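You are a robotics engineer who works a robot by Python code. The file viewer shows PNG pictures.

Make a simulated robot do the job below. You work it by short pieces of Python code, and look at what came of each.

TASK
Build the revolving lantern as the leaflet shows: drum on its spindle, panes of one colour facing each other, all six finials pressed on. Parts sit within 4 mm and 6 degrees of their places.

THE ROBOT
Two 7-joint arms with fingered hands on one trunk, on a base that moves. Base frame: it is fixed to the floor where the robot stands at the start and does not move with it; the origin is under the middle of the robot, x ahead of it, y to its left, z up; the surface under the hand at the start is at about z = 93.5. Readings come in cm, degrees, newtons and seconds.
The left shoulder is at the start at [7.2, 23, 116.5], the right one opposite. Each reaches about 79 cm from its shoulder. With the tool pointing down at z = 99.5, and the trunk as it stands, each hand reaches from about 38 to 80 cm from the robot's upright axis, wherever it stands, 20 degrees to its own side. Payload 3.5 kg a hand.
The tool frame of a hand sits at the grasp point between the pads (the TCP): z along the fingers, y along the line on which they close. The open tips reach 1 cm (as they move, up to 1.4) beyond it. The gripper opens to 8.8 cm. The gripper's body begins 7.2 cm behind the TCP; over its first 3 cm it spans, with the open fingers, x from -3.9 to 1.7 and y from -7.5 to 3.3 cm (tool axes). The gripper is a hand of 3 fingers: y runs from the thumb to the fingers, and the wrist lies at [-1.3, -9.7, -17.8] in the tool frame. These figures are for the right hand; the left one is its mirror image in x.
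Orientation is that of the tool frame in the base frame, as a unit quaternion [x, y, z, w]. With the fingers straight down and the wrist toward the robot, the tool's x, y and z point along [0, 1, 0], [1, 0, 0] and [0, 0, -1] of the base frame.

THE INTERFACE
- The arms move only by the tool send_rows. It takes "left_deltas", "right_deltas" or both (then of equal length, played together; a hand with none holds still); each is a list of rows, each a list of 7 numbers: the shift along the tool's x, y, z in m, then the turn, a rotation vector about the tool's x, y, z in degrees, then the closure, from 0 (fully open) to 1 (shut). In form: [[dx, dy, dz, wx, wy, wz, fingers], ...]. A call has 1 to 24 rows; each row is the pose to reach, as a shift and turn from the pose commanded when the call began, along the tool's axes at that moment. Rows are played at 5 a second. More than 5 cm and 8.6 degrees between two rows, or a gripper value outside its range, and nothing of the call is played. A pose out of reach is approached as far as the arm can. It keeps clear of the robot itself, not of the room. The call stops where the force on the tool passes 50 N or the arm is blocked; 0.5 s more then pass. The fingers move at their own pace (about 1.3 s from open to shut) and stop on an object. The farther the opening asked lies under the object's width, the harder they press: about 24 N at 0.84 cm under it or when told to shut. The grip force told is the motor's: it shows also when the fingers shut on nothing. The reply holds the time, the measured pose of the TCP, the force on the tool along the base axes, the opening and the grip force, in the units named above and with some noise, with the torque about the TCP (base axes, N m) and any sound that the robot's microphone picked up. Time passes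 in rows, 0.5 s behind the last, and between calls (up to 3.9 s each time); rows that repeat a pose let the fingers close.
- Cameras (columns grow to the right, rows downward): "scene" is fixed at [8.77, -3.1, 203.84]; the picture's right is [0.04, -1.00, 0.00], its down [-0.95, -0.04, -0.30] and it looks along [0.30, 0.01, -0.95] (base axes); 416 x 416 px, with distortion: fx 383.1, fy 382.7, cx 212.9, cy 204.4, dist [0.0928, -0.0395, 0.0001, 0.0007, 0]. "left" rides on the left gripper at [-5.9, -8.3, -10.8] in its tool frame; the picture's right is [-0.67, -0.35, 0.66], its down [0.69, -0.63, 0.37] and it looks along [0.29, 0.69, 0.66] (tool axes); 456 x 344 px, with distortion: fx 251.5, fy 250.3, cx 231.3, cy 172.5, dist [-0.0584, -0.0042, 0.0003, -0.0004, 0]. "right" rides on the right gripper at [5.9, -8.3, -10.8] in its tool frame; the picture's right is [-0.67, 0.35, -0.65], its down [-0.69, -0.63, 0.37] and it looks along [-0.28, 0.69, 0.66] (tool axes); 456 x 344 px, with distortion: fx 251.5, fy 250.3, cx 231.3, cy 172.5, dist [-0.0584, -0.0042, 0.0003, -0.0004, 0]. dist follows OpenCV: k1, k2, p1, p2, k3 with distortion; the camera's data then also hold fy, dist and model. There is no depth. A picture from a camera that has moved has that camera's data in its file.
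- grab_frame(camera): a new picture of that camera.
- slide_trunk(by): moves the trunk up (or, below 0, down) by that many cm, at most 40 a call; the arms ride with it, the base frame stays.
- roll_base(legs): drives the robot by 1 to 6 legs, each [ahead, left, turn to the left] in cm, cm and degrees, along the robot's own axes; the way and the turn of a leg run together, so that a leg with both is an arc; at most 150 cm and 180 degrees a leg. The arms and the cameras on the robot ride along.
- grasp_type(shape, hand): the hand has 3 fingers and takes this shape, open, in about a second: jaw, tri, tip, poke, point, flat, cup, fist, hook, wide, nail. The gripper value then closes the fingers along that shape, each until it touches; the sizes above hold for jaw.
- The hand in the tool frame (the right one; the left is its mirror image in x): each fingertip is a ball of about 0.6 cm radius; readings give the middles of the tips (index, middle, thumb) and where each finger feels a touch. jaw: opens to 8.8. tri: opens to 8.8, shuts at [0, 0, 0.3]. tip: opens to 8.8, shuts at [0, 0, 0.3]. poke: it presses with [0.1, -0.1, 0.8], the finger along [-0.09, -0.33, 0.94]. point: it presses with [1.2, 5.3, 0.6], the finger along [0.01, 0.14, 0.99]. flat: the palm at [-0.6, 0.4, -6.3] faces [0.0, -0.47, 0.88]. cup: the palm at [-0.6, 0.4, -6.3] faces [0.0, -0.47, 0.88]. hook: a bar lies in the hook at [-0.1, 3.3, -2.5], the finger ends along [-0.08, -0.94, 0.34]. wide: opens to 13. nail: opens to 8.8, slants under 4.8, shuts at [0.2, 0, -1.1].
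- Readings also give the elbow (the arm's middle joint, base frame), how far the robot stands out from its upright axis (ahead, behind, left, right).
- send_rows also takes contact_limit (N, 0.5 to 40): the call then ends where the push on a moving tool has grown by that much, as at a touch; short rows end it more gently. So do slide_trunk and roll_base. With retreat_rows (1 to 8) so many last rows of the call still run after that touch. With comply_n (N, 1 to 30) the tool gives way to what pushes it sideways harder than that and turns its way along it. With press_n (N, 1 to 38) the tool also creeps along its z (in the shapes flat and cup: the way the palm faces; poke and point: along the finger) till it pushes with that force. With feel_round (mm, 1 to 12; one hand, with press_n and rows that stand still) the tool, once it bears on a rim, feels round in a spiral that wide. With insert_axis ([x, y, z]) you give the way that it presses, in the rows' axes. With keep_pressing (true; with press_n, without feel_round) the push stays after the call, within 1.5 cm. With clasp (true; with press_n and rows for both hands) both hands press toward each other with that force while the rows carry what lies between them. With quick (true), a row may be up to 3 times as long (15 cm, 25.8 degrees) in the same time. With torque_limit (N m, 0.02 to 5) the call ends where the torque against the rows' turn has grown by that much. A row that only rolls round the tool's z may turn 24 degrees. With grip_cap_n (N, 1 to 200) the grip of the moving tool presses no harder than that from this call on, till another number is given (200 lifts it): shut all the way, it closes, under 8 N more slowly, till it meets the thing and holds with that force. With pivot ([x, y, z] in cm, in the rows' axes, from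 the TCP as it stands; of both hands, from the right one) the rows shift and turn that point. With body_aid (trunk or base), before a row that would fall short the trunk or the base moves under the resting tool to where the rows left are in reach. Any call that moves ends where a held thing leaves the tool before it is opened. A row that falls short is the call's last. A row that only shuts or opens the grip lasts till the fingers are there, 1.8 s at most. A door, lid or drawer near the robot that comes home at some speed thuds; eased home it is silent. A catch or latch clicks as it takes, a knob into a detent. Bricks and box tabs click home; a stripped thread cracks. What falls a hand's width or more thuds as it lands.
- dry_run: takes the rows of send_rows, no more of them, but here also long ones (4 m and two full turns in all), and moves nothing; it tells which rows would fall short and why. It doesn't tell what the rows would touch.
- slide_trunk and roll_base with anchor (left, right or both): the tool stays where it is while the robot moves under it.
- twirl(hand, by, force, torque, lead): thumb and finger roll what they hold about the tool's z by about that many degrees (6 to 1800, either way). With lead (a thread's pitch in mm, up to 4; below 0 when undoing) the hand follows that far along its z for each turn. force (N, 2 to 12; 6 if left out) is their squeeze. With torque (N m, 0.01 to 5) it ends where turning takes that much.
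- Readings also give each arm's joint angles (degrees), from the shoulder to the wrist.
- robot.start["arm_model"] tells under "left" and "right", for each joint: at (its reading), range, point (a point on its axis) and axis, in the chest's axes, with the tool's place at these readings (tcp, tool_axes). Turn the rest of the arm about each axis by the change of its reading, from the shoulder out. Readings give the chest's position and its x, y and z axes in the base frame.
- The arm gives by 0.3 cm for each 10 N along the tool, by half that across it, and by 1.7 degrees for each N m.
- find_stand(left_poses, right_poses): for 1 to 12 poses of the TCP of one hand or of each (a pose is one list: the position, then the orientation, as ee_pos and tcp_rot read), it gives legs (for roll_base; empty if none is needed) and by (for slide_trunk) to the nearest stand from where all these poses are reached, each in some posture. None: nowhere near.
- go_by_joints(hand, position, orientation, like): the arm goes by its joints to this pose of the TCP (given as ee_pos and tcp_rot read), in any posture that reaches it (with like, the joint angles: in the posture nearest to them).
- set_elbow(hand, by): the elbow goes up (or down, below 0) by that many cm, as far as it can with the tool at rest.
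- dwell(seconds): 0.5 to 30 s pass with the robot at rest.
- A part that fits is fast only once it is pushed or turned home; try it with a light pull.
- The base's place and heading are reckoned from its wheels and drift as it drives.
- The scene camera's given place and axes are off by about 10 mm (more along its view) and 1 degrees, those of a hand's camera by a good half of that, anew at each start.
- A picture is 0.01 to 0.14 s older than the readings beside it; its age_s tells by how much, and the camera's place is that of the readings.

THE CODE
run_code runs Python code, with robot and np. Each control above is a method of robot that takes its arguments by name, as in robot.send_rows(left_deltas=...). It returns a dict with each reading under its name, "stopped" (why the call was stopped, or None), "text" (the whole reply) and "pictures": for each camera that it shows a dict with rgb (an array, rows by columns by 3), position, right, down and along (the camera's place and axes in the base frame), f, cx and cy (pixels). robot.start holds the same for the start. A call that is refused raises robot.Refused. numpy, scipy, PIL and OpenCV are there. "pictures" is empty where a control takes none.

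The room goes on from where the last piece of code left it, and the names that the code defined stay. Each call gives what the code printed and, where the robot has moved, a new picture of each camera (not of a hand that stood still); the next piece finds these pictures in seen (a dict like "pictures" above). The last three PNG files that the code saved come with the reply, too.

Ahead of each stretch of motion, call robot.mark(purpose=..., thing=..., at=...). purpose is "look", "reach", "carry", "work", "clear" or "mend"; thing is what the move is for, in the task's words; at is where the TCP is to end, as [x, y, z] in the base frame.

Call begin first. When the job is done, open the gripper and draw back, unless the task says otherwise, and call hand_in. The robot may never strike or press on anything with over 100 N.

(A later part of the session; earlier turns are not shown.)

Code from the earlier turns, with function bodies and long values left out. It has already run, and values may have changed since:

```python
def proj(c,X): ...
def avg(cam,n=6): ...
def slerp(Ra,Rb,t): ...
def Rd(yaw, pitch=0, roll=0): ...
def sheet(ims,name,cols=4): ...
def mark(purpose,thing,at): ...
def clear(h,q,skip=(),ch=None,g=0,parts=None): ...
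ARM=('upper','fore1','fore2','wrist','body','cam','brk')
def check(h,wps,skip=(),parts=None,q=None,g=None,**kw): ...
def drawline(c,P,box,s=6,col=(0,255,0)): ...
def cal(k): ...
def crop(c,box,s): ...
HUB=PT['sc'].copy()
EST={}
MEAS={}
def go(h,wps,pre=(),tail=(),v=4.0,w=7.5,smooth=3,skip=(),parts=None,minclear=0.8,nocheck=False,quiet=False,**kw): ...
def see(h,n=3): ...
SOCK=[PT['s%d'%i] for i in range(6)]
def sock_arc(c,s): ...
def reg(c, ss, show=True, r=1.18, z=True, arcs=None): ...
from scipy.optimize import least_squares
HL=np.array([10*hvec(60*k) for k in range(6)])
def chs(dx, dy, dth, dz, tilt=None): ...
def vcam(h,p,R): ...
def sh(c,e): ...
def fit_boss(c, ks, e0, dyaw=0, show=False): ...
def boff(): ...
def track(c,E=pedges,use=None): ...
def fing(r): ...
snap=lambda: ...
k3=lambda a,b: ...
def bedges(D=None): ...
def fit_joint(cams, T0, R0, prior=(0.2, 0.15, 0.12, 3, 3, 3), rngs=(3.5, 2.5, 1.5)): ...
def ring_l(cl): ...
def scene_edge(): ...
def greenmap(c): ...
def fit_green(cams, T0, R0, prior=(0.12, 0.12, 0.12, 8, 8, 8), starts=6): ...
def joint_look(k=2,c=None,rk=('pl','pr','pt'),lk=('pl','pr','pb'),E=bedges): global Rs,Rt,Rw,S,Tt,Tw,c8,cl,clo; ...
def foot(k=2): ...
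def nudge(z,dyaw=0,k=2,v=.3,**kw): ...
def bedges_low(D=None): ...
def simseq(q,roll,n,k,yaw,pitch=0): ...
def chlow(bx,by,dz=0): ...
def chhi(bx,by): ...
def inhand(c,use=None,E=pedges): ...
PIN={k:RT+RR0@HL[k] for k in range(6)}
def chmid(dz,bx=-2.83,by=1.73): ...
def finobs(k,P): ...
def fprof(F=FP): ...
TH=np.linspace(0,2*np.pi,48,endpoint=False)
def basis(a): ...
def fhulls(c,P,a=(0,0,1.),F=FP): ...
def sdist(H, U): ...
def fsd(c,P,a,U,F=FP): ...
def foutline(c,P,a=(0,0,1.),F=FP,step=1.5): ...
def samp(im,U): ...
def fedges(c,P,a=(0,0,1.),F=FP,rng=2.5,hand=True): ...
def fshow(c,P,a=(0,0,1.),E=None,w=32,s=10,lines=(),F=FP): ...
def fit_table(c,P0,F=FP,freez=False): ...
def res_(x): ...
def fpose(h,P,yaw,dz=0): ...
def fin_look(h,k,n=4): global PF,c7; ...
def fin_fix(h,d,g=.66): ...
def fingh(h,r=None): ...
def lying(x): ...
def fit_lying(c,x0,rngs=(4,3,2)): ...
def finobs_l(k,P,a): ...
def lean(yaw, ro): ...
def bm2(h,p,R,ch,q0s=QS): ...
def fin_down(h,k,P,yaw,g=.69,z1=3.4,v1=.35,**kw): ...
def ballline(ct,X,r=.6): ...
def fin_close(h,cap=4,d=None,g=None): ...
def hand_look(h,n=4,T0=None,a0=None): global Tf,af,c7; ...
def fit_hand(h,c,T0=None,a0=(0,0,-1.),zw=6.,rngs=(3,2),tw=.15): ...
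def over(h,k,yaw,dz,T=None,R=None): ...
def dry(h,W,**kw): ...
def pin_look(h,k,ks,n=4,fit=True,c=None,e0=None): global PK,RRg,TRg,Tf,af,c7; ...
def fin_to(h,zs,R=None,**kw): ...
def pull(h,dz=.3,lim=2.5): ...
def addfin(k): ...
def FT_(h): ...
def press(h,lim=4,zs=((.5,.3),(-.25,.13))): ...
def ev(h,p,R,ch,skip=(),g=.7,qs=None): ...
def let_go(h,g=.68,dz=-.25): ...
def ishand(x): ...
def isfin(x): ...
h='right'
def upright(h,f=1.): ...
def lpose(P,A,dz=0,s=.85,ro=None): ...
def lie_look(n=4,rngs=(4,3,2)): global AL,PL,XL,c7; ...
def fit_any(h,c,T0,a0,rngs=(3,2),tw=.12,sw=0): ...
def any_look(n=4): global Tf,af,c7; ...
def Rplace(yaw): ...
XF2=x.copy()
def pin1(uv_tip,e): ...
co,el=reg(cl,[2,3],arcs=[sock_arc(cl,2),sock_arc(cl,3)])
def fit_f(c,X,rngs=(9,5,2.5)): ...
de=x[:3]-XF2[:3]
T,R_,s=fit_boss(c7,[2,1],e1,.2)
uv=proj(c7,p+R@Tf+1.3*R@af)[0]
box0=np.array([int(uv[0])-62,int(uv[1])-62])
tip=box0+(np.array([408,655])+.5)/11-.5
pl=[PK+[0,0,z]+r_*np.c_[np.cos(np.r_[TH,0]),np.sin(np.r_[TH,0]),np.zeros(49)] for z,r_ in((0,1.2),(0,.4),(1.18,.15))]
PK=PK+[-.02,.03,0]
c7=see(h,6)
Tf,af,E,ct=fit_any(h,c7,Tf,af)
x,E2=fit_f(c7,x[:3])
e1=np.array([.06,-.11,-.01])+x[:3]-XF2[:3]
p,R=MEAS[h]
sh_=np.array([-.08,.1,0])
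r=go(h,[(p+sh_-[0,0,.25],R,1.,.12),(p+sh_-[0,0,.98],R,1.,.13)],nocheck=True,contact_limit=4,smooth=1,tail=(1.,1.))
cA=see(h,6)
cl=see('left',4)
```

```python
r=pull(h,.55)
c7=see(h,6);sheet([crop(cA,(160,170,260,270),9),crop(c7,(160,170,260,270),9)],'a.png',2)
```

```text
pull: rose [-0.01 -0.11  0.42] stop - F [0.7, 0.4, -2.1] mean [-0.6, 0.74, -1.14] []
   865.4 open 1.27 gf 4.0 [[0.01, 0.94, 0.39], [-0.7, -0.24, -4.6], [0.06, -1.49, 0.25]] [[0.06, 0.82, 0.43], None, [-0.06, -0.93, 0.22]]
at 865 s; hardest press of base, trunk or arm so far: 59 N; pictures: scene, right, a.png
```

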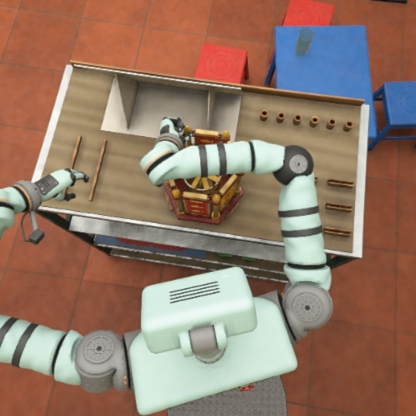

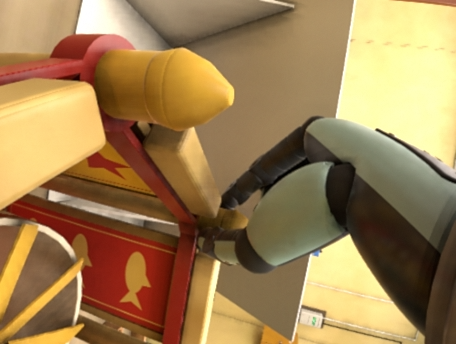

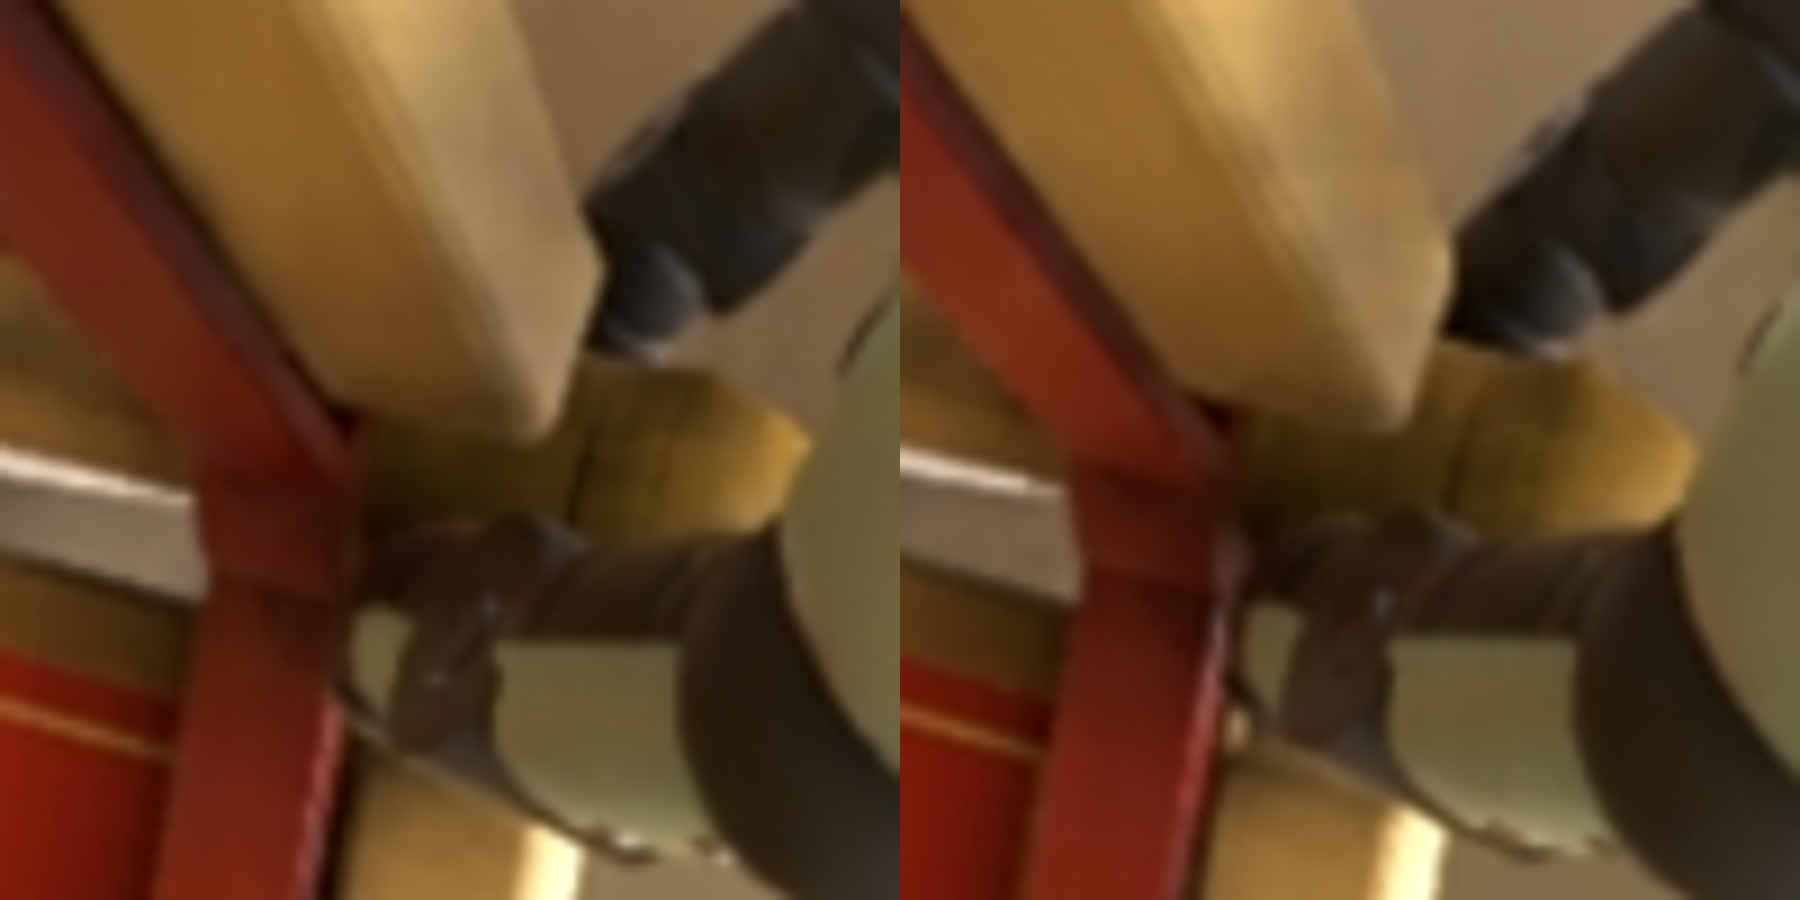

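```python
r=let_go(h,g=.68,dz=-.42);ft=r[h+'_fingertips'];assert ft[0][1]-ft[2][1]>3.3
addfin(1)
p0,R0_=EST[h];R=Rd(62,10);p=np.array([46.,-22.,120.])
W=[(p0+[0,0,5.],R0_,.68,1.5),(np.r_[51,-4,122.5],slerp(R0_,R,.5),.5,3.),(p,R,.1,3.)]
check(h,W,parts=ARM);check(h,W,skip=('F1','q1','ring','p0','p1'));dry(h,W)
```

```text
867.1 open 2.8 gf 0.2 [[0.09, 2.01, 0.39], [-0.87, -0.32, -4.02], [-0.01, -2.13, 0.18]] None
[]
check right rows 16 ikerr 0.02 margin 2 dq 23 clear (np.float64(2.0), 'cam', 'p2') q [ 64. 121. -32. 111. 162. -71.  -5.] elbow [ 19. -49. 127.]
check right rows 16 ikerr 0.02 margin 2 dq 23 clear (np.float64(2.0), 'cam', 'p2') q [ 64. 121. -32. 111. 162. -71.  -5.] elbow [ 19. -49. 127.]
every row is in reach
right fingertips at the last pose, as now bent (base frame): [[46.8, -20.2, 119.9], [46.0, -23.3, 123.9], [44.8, -23.8, 119.4]]
at 867 s; hardest press of base, trunk or arm so far: 59 N; pictures: scene, right
```

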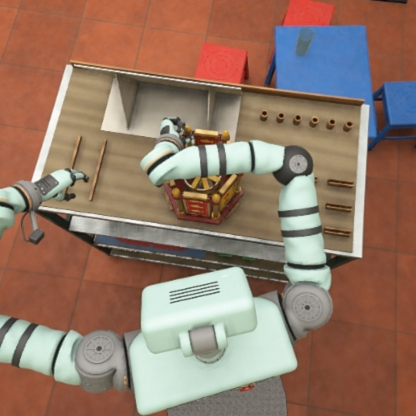

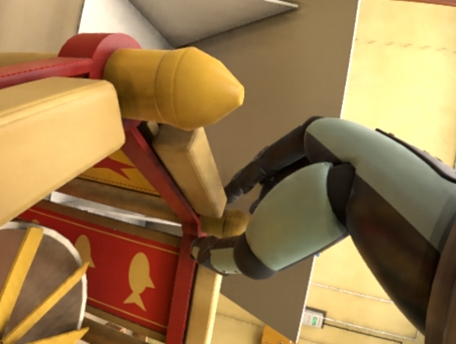

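```python
opts=[]
for p,R in(([55,-19,118.],Rd(65,15)),([54,-18,116.],Rd(70,20)),([52,-20,115.],Rd(60,20)),([56,-18,115.],Rd(75,10))):
    p=np.array(p);W=[(p0+[0,0,5.],R0_,.68,1.5),(np.r_[52,-4,122.5],slerp(R0_,R,.5),.6,3.),(np.r_[53,-14,121],slerp(R0_,R,.85),.4,3.),(p,R,.1,3.)]
    check(h,W,skip=('F1','q1','ring','p0','p1'));cv=vcam(h,p,R);print('   ',[proj(cv,PIN[k]+[0,0,2])[0].round().tolist() for k in range(6)],[proj(cv,SOCK[k])[0].round().tolist() for k in(4,5,0)]);opts.append(W)
```

```text
check right rows 15 ikerr 0.01 margin 25 dq 10 clear (np.float64(2.0), 'cam', 'p2') q [ 55.  85.  -8.  96. 139. -90.   9.] elbow [ 32. -46. 116.]
    [[169.0, 88.0], [177.0, 52.0], [127.0, -8.0], [46.0, -61.0], [-12.0, -50.0], [63.0, 43.0]] [[-57.0, 92.0], [1.0, 165.0], [94.0, 171.0]]
check right rows 15 ikerr 0.01 margin 24 dq 11 clear (np.float64(2.0), 'cam', 'p2') q [ 45.  82.   1.  99. 140. -86.   2.] elbow [ 31. -47. 113.]
    [[191.0, 101.0], [195.0, 72.0], [150.0, 15.0], [77.0, -41.0], [25.0, -45.0], [97.0, 48.0]] [[-40.0, 98.0], [13.0, 175.0], [106.0, 187.0]]
check right rows 16 ikerr 0.01 margin 30 dq 16 clear (np.float64(2.0), 'cam', 'p2') q [ 25.  89.  16. 109. 133. -75.   8.] elbow [ 26. -50. 114.]
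    [[191.0, 81.0], [185.0, 47.0], [132.0, -13.0], [55.0, -69.0], [14.0, -65.0], [105.0, 34.0]] [[-55.0, 90.0], [17.0, 165.0], [107.0, 169.0]]
check right rows 16 ikerr 0.02 margin 21 dq 9 clear (np.float64(2.0), 'cam', 'p2') q [  61.   78.  -13.   90.  143. -101.    4.] elbow [ 34. -44. 114.]
    [[210.0, 73.0], [223.0, 45.0], [181.0, -15.0], [107.0, -75.0], [47.0, -81.0], [105.0, 9.0]] [[-4.0, 63.0], [37.0, 137.0], [127.0, 158.0]]
at 867 s; hardest press of base, trunk or arm so far: 59 N; pictures: none, as the robot has not moved
```

```python
opts=[]
for p,R in(([55,-16,121.],Rd(85,10)),([56,-17,120.],Rd(90,20)),([57,-17,118.],Rd(92,20)),([55,-15,119.],Rd(85,20))):
    p=np.array(p);W=[(p0+[0,0,5.],R0_,.68,1.5),(np.r_[52,-3,122.5],slerp(R0_,R,.5),.6,3.),(p,R,.3,3.)]
    q,_,_=check(h,W,skip=('F1','q1','ring','p0','p1','p2'));cv=vcam(h,p,R);print('   ',clear(h,q,g=.3),[proj(cv,PIN[k]+[0,0,2])[0].round().tolist() for k in range(6)],[proj(cv,SOCK[k])[0].round().tolist() for k in(4,5,0)]);opts.append(W)
```

```text
check right rows 15 ikerr 0.01 margin 9 dq 10 clear (np.float64(2.4), 'cam', 'F3') q [  78.   74.  -20.   80.  155. -116.    7.] elbow [ 37. -40. 118.]
    (np.float64(8.7), 'fing', 'stand') [[194.0, 139.0], [219.0, 108.0], [188.0, 53.0], [125.0, 6.0], [66.0, 9.0], [101.0, 91.0]] [[22.0, 112.0], [46.0, 179.0], [123.0, 200.0]]
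check right rows 16 ikerr 0.01 margin 5 dq 11 clear (np.float64(2.4), 'cam', 'F3') q [  70.   73.  -13.   76.  159. -113.   -3.] elbow [ 37. -41. 115.]
    (np.float64(9.2), 'fing', 'stand') [[187.0, 146.0], [209.0, 126.0], [180.0, 78.0], [125.0, 32.0], [73.0, 22.0], [103.0, 91.0]] [[13.0, 123.0], [31.0, 188.0], [110.0, 217.0]]
check right rows 16 ikerr 0.01 margin 5 dq 11 clear (np.float64(2.4), 'cam', 'F3') q [  69.   71.  -14.   73.  159. -115.   -7.] elbow [ 37. -40. 114.]
    (np.float64(8.2), 'fing', 'stand') [[197.0, 131.0], [218.0, 116.0], [189.0, 69.0], [135.0, 20.0], [84.0, 4.0], [112.0, 68.0]] [[21.0, 109.0], [35.0, 173.0], [115.0, 206.0]]
check right rows 16 ikerr 0.01 margin 13 dq 10 clear (np.float64(2.4), 'cam', 'F3') q [  65.   73.  -10.   85.  151. -104.   -0.] elbow [ 36. -42. 114.]
    (np.float64(8.2), 'fing', 'stand') [[188.0, 148.0], [207.0, 121.0], [172.0, 69.0], [109.0, 19.0], [51.0, 11.0], [92.0, 92.0]] [[-10.0, 126.0], [16.0, 200.0], [105.0, 223.0]]
at 867 s; hardest press of base, trunk or arm so far: 59 N; pictures: none, as the robot has not moved
```

```python
W=opts[3];W[-1]=(W[-1][0],W[-1][1],.1,3.)
mark('clear','finial',W[-1][0])
r=go(h,W,skip=('F1','q1','ring','p0','p1','p2'),minclear=1.5);print(r['hardest press of base, trunk or arm so far'])
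cr=see('right',8);cl=see('left',8);cs=dict(cal('S'));cs['rgb']=avg('scene',8)['rgb']
crop(cr,(0,0,260,260),6).save('a.png');crop(cl,(225,0,456,200),7).save('b.png');crop(cs,(145,115,260,235),12).save('c.png')
```

```text
plan 16 rows, clear (np.float64(2.5), 'cam', 'F3') margin 13 dq 10
 t 870.8 stop: - | at [ 54.91 -15.02 119.13] err [-0.09 -0.02  0.13] F [0.1, -0.1, -1.0] open 7.73 gf 0.0 touch None
59 N
at 871 s; hardest press of base, trunk or arm so far: 59 N; pictures: scene, right, a.png, b.png, c.png
```

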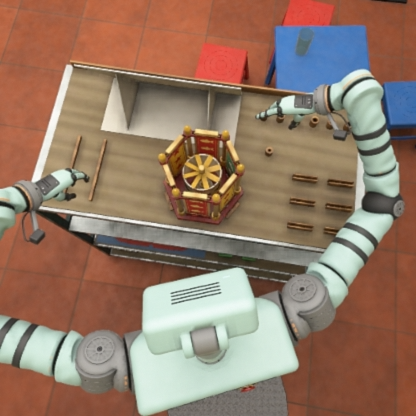

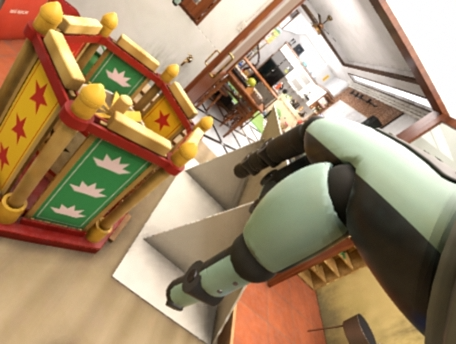

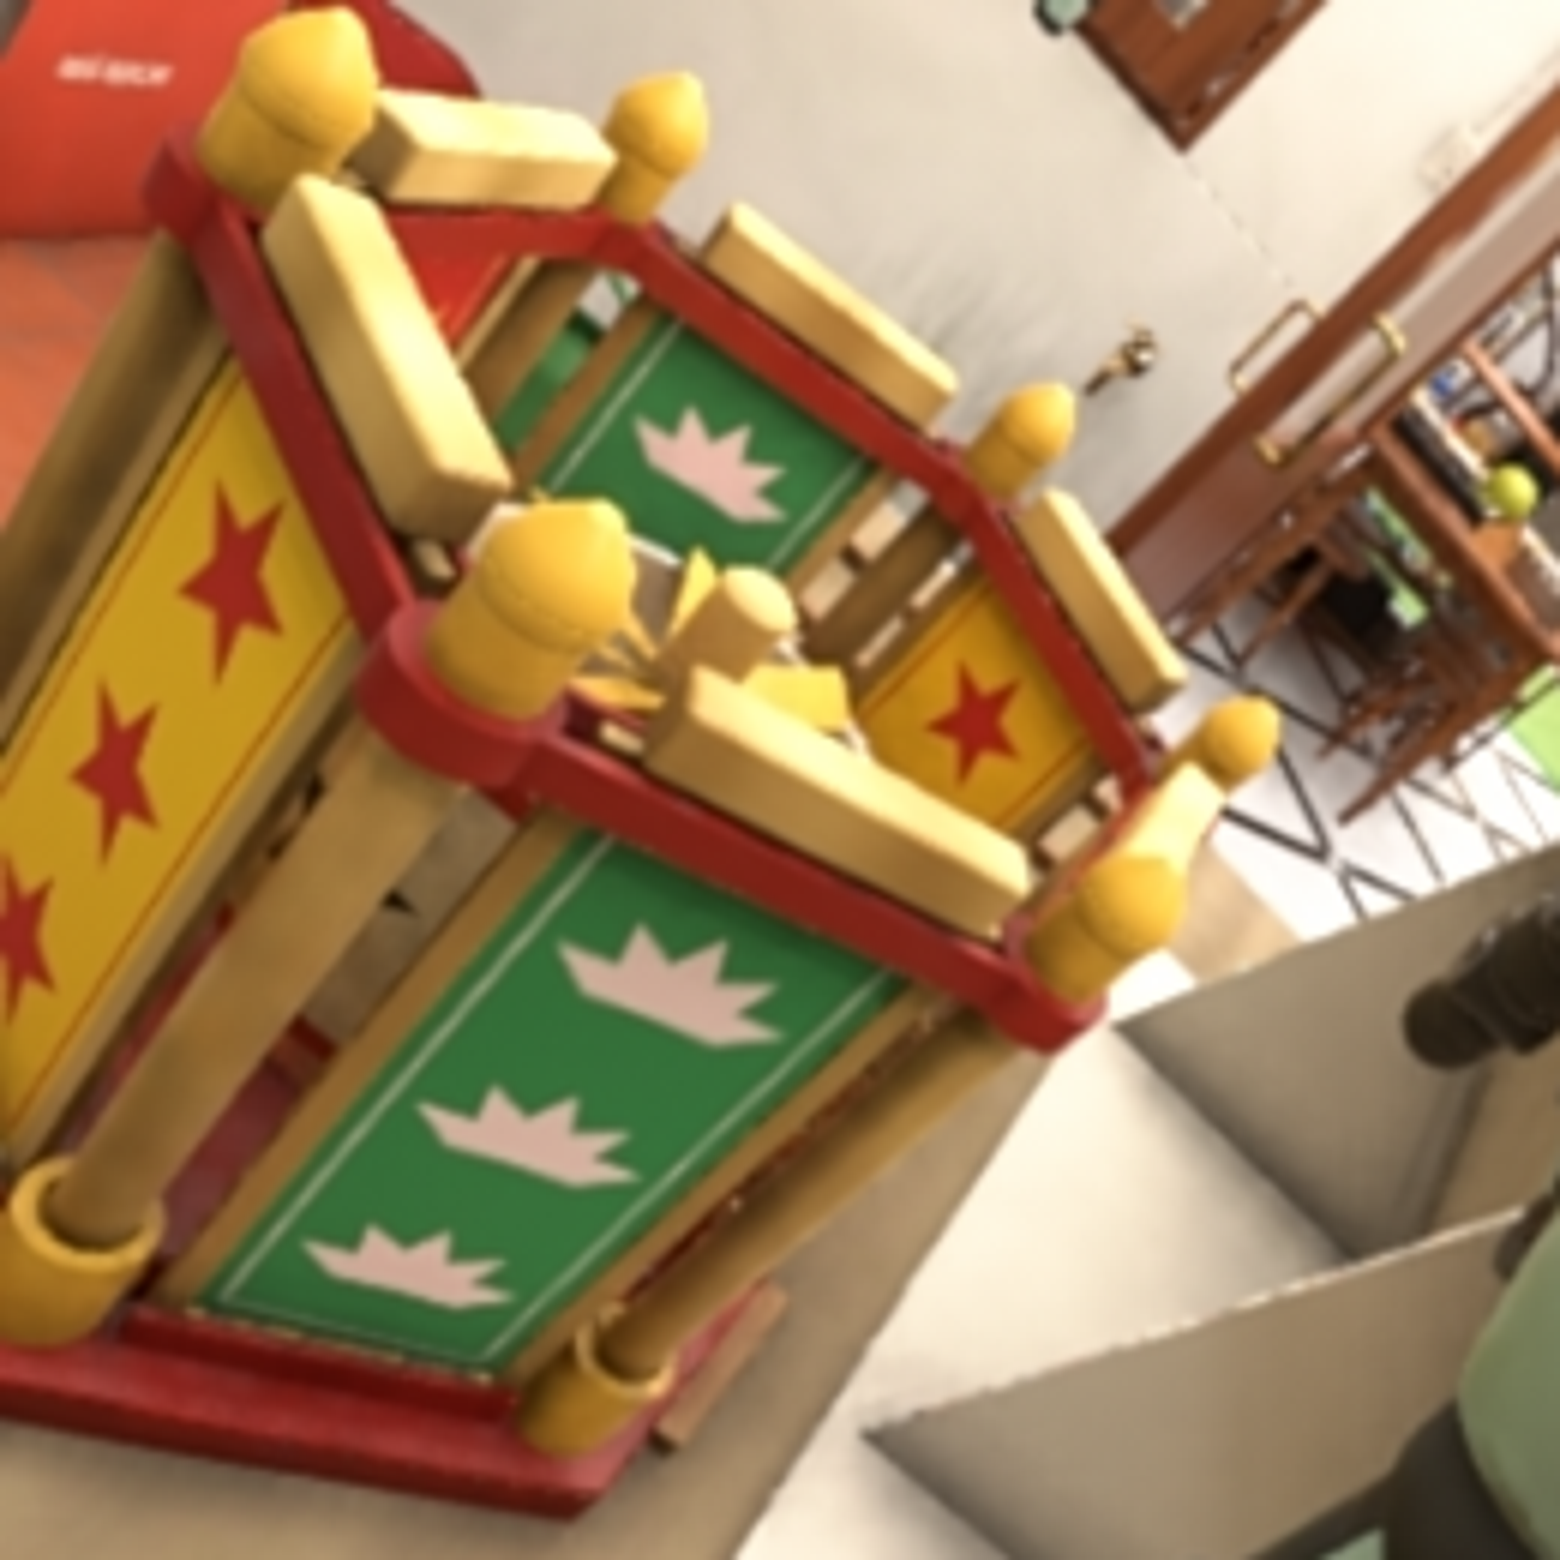

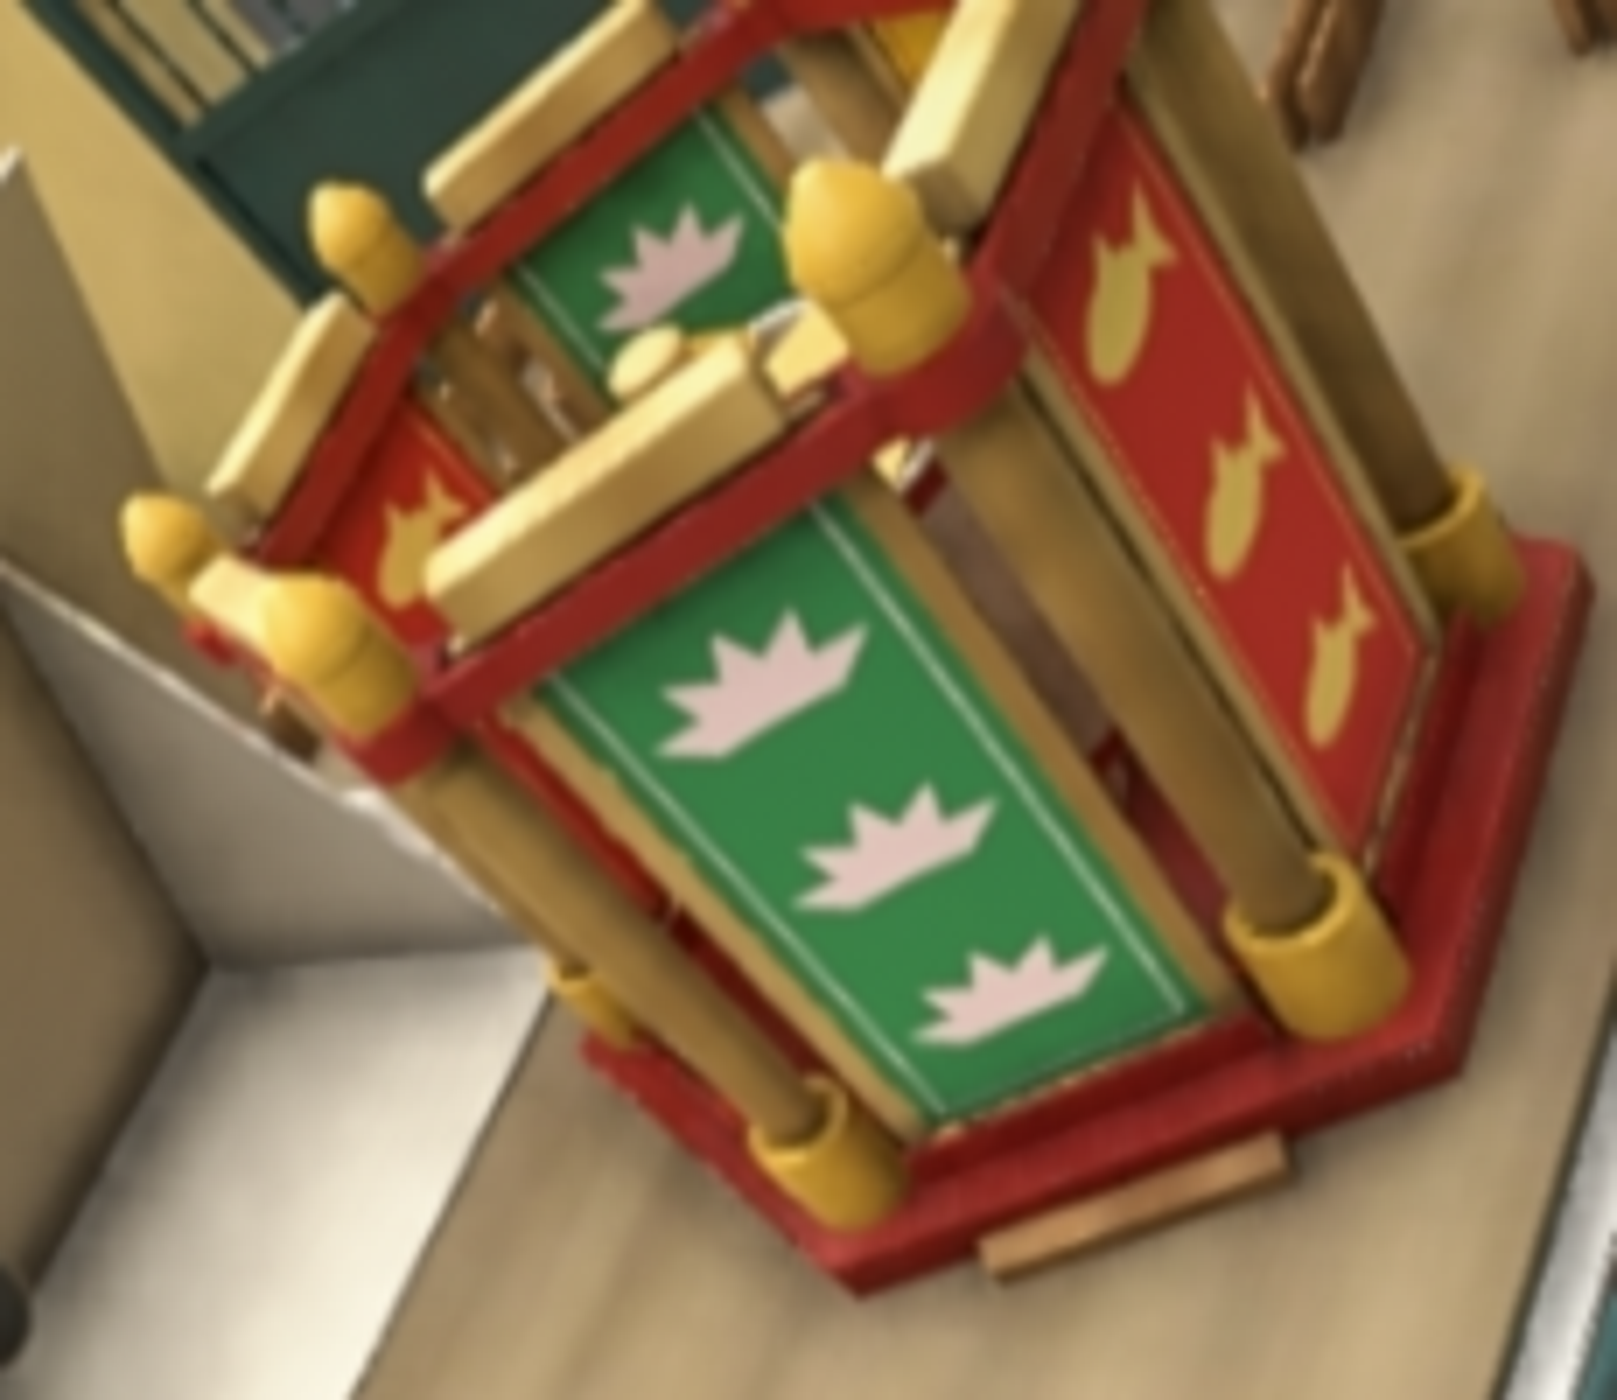

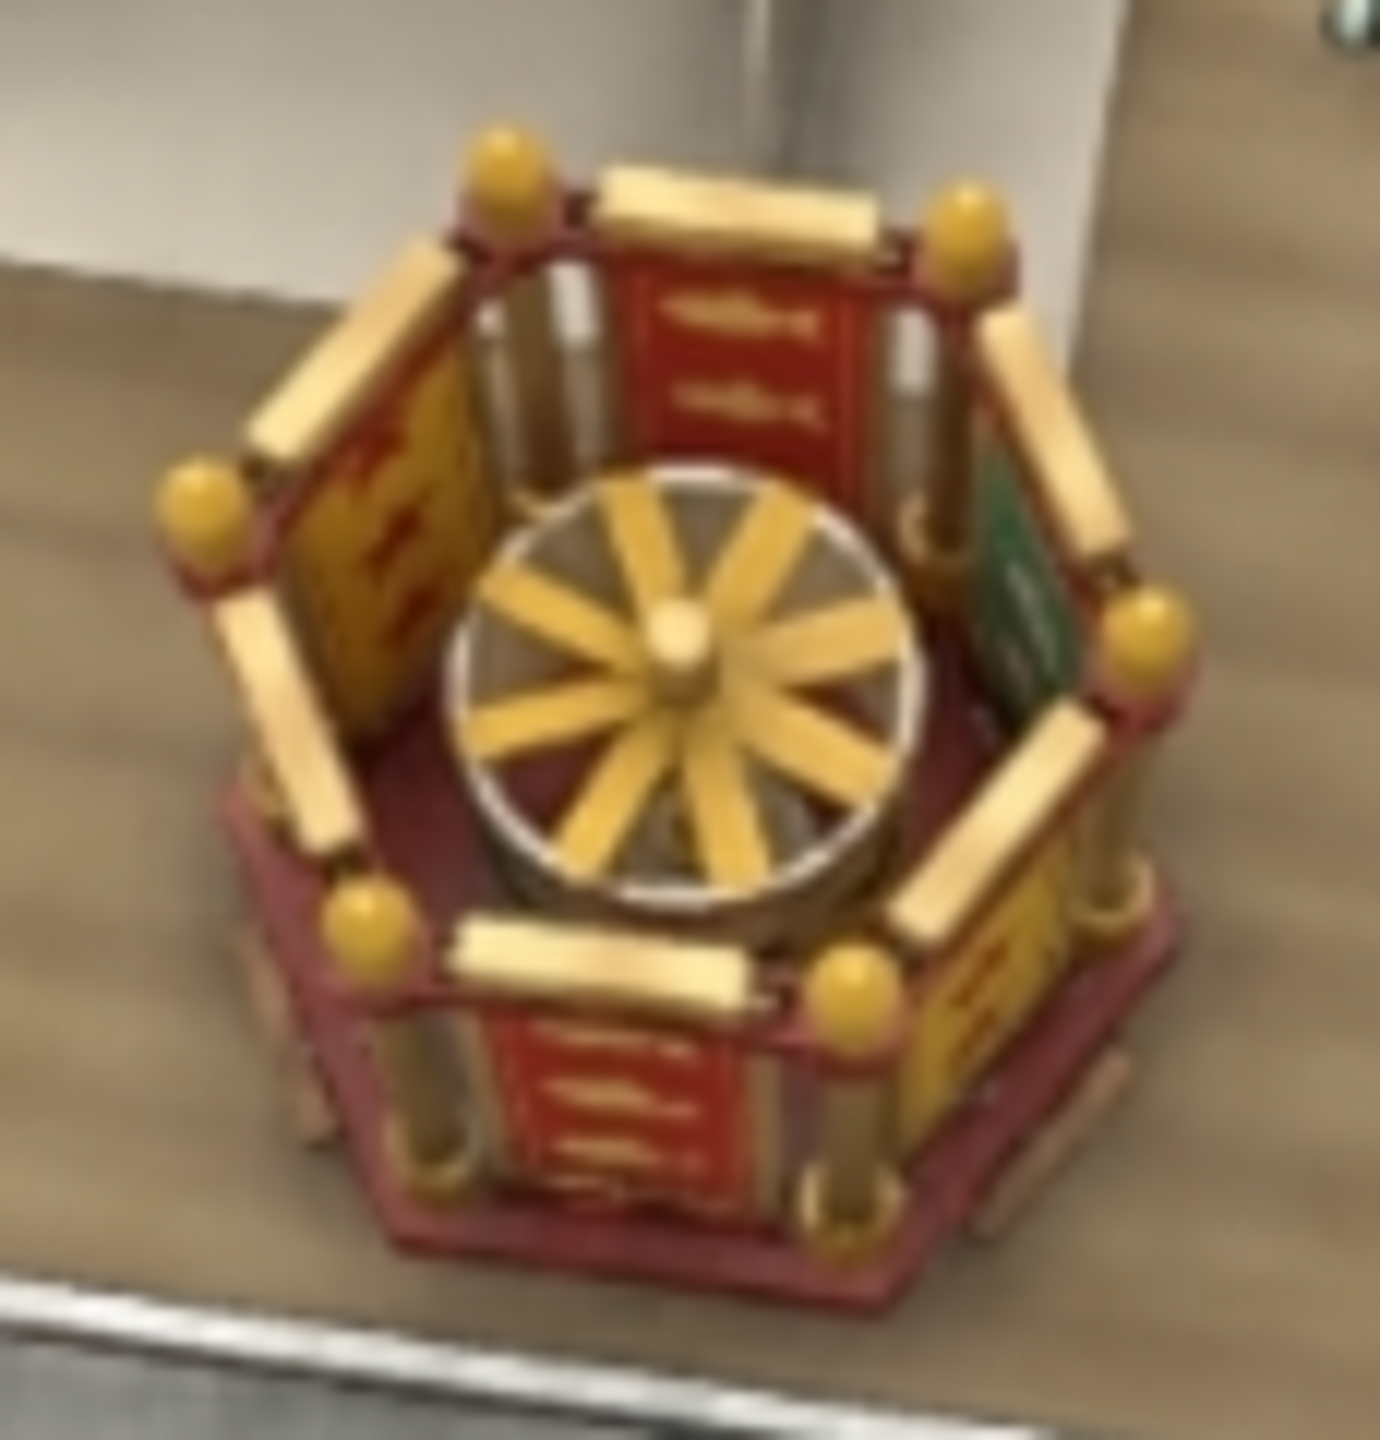

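```python
cr2,er=reg(cr,[5,0],arcs=[sock_arc(cr,5),sock_arc(cr,0)]);cl2,el2=reg(cl,[2,3],arcs=[sock_arc(cl,2),sock_arc(cl,3)])
ims=[]
for k in range(6):
    views=[c for c in(cr2,cl2,cs) if np.all(proj(c,PIN[k]+[0,0,3])[0]>2)]
    x=np.r_[PIN[k],0,0]
    for rng in(3,2):
        Es=[fedges(c,x[:3],(x[3],x[4],1),rng=rng if c is not cs else 1.5,hand=False) for c in views]
        s=least_squares(lambda x:np.concatenate([fsd(c,x[:3],(x[3],x[4],1),E[:,:2])*E[:,2] for c,E in zip(views,Es) if len(E)]+[np.degrees(x[3:])*.1]),x,loss='soft_l1',f_scale=.5,x_scale=.1);x=s.x
    print(k,'off socket axis / ring top',(x[:3]-np.r_[SOCK[k][:2],113]).round(2),'tilt',np.degrees(x[3:]).round(1),[len(E) for E in Es])
    ims.append(fshow(cr2,PIN[k],(0,0,1.),w=30,s=10))
sheet(ims,'a.png',3)
circ=lambda C,r_:np.array(C)+r_*np.c_[np.cos(np.r_[TH,0]),np.sin(np.r_[TH,0]),np.zeros(49)]
drawline(cs,[circ([HUB[0],HUB[1],108.4],5.2),circ([HUB[0],HUB[1],111.4],.7)]+[circ(SOCK[k],1.18) for k in(3,4,5)]+[circ(PIN[k]+[0,0,1.75],.9) for k in range(6)],(145,115,260,235),10).save('b.png')
sheet([crop(cal('S'),(0,40,416,300),2.3),crop(cs,(0,40,416,300),2.3)],'c.png',2)
```

```text
reg [ 0.07 -0.27  0.18] 25.7
  reg [-0.04  0.06  0.3 ] 24.1
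0 off socket axis / ring top [-0.01  0.17 -0.06] tilt [ 0.5 -1.3] [51, 30, 14]
1 off socket axis / ring top [-0.12  0.12  0.06] tilt [-0.8 -2.3] [24, 24, 16]
2 off socket axis / ring top [-0.12  0.1  -0.01] tilt [ 0.6 -1.9] [33, 44, 14]
3 off socket axis / ring top [-0.03  0.14  0.02] tilt [ 0.6 -0.8] [33, 53, 17]
4 off socket axis / ring top [ 0.03 -0.18  0.1 ] tilt [1.4 0.1] [53, 17]
5 off socket axis / ring top [ 0.09 -0.17  0.05] tilt [-1.4  5.6] [63, 16]
at 871 s; hardest press of base, trunk or arm so far: 59 N; pictures: a.png, b.png, c.png
```

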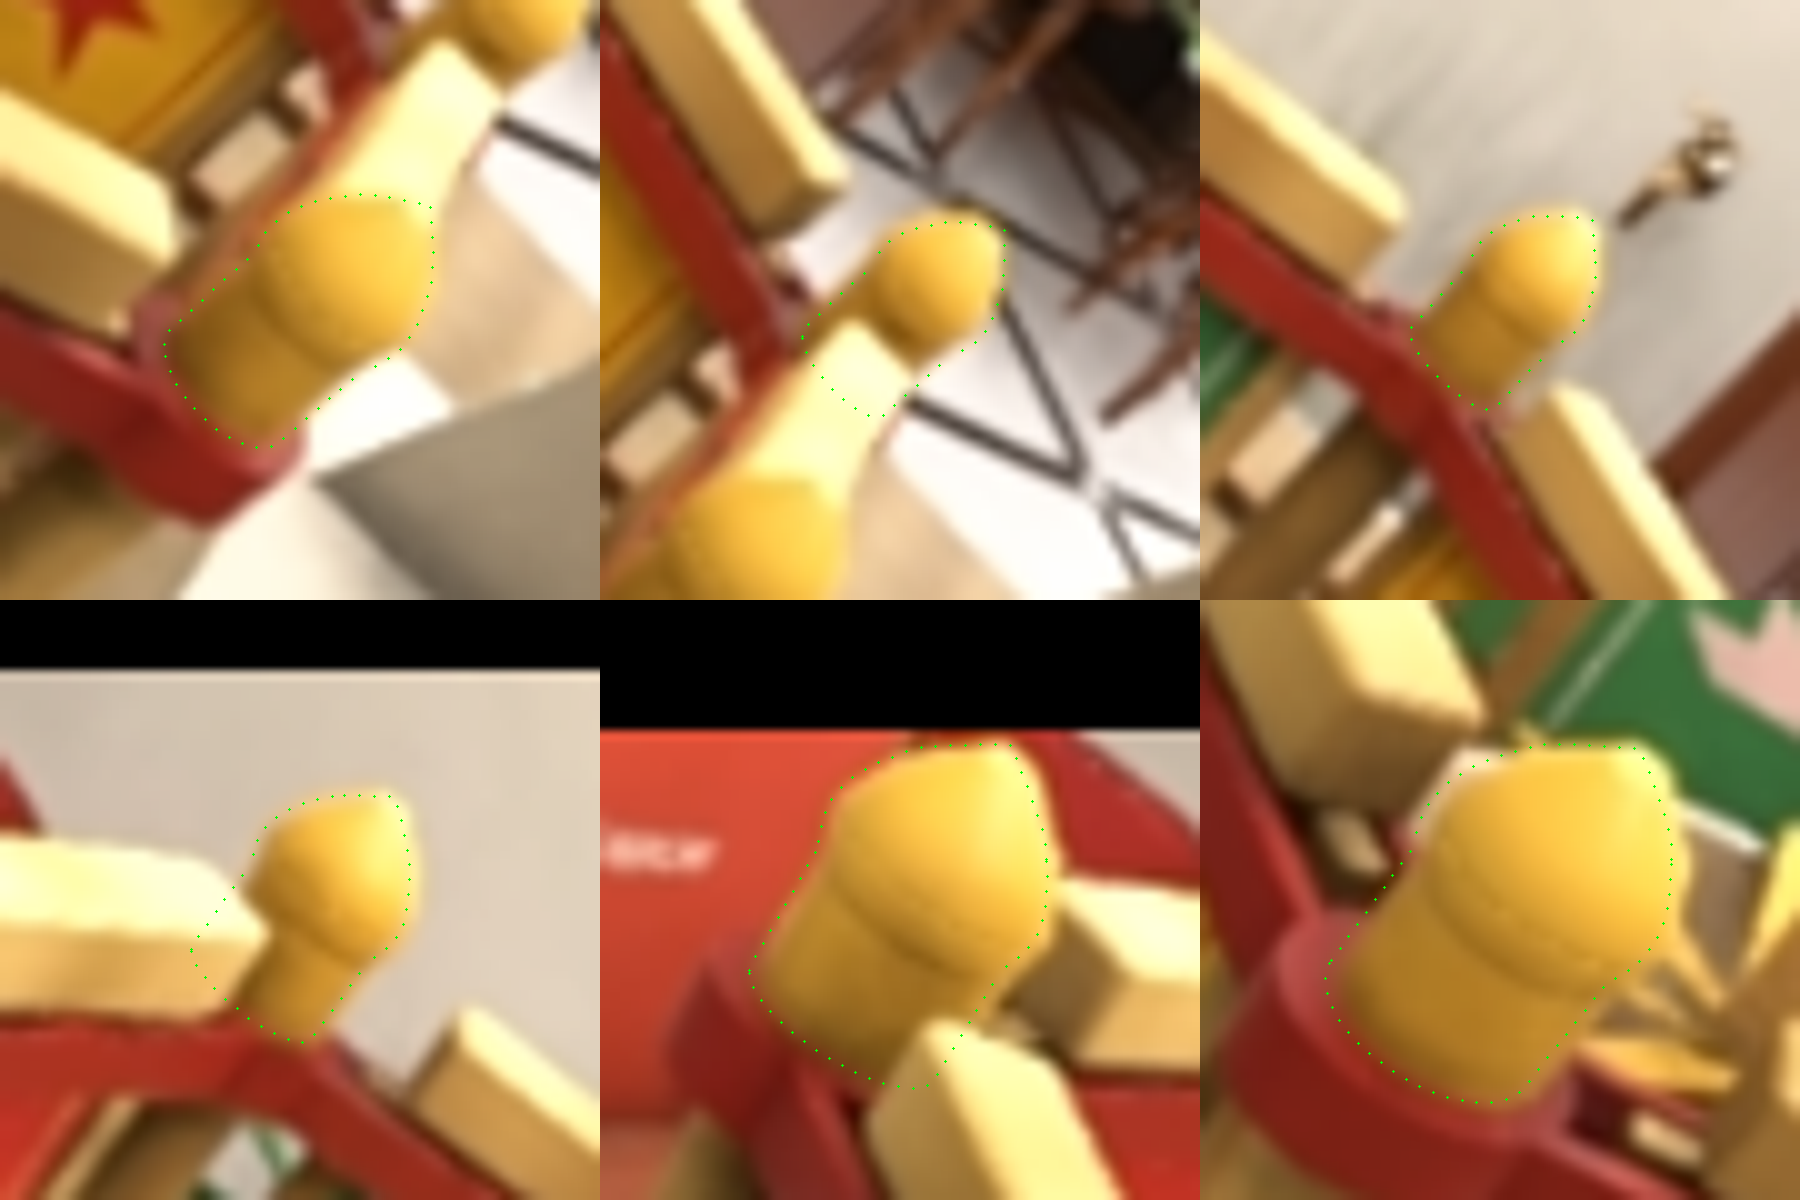

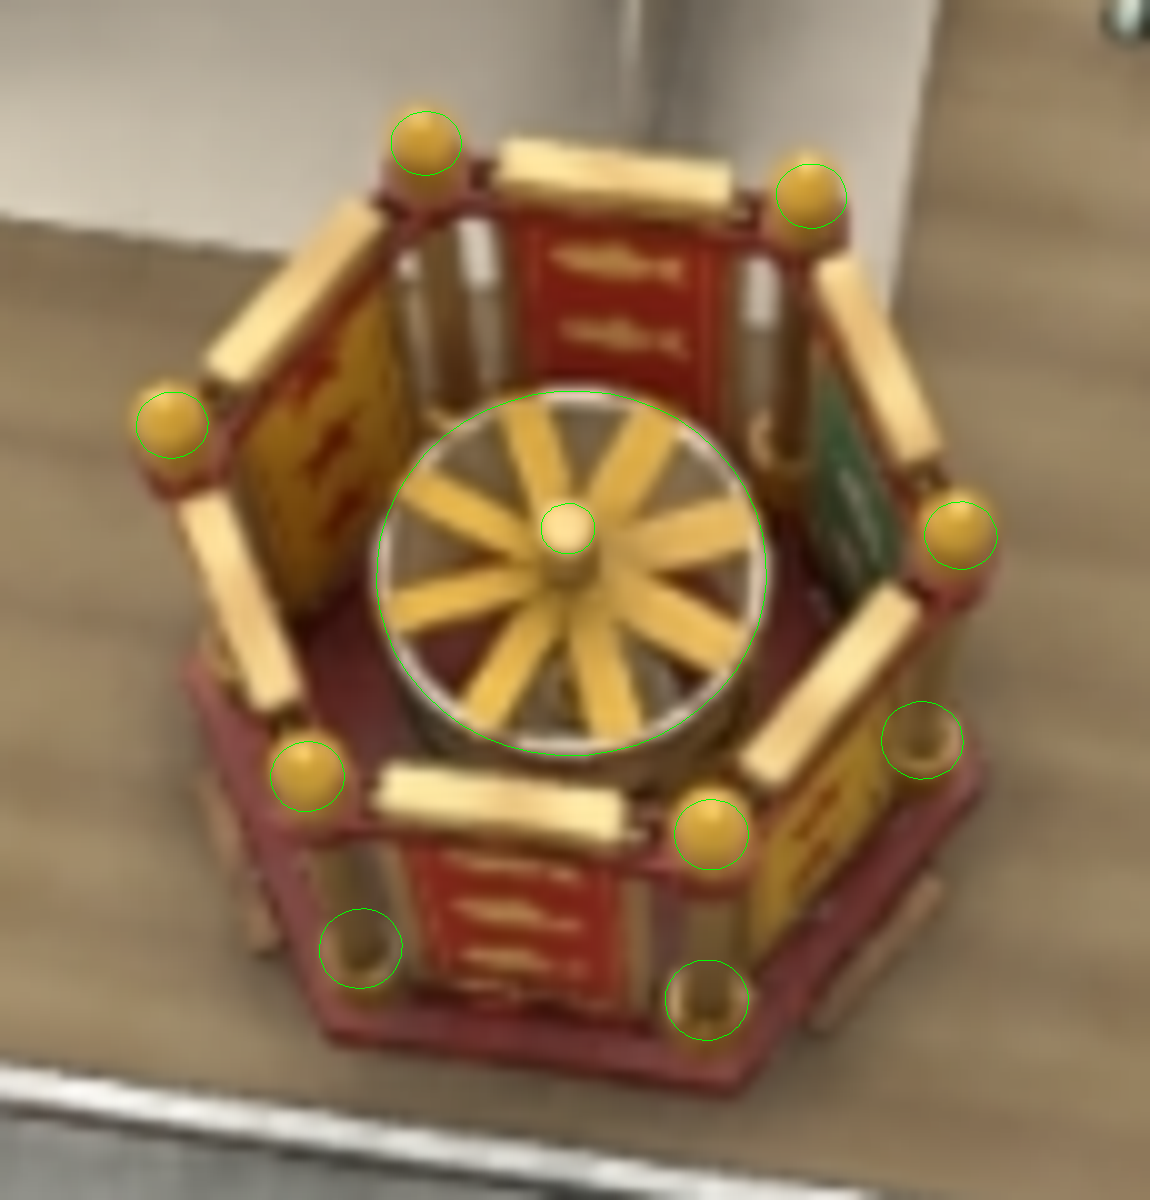

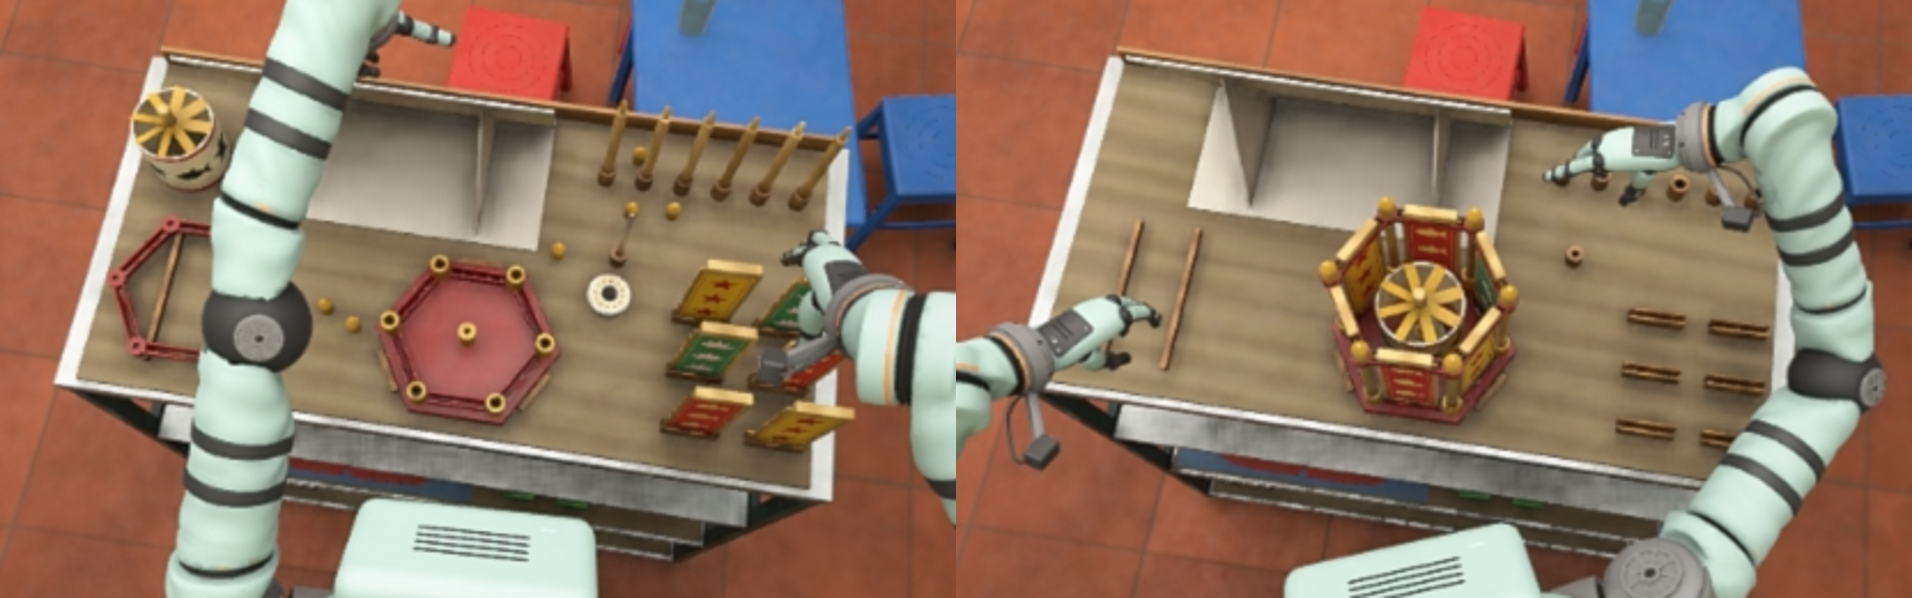

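```python
import inspect
from PIL import Image
r = robot.grab_frame(camera='scene')
img = r['pictures']['scene']['rgb']
Image.fromarray(img).resize((1040,1040), Image.LANCZOS).save('final_scene.png')
print(r['text'][:1800])
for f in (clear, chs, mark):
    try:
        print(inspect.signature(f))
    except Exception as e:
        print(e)
```

```text
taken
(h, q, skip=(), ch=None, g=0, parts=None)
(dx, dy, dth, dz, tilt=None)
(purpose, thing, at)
at 871 s; hardest press of base, trunk or arm so far: 59 N; pictures: final_scene.png
```

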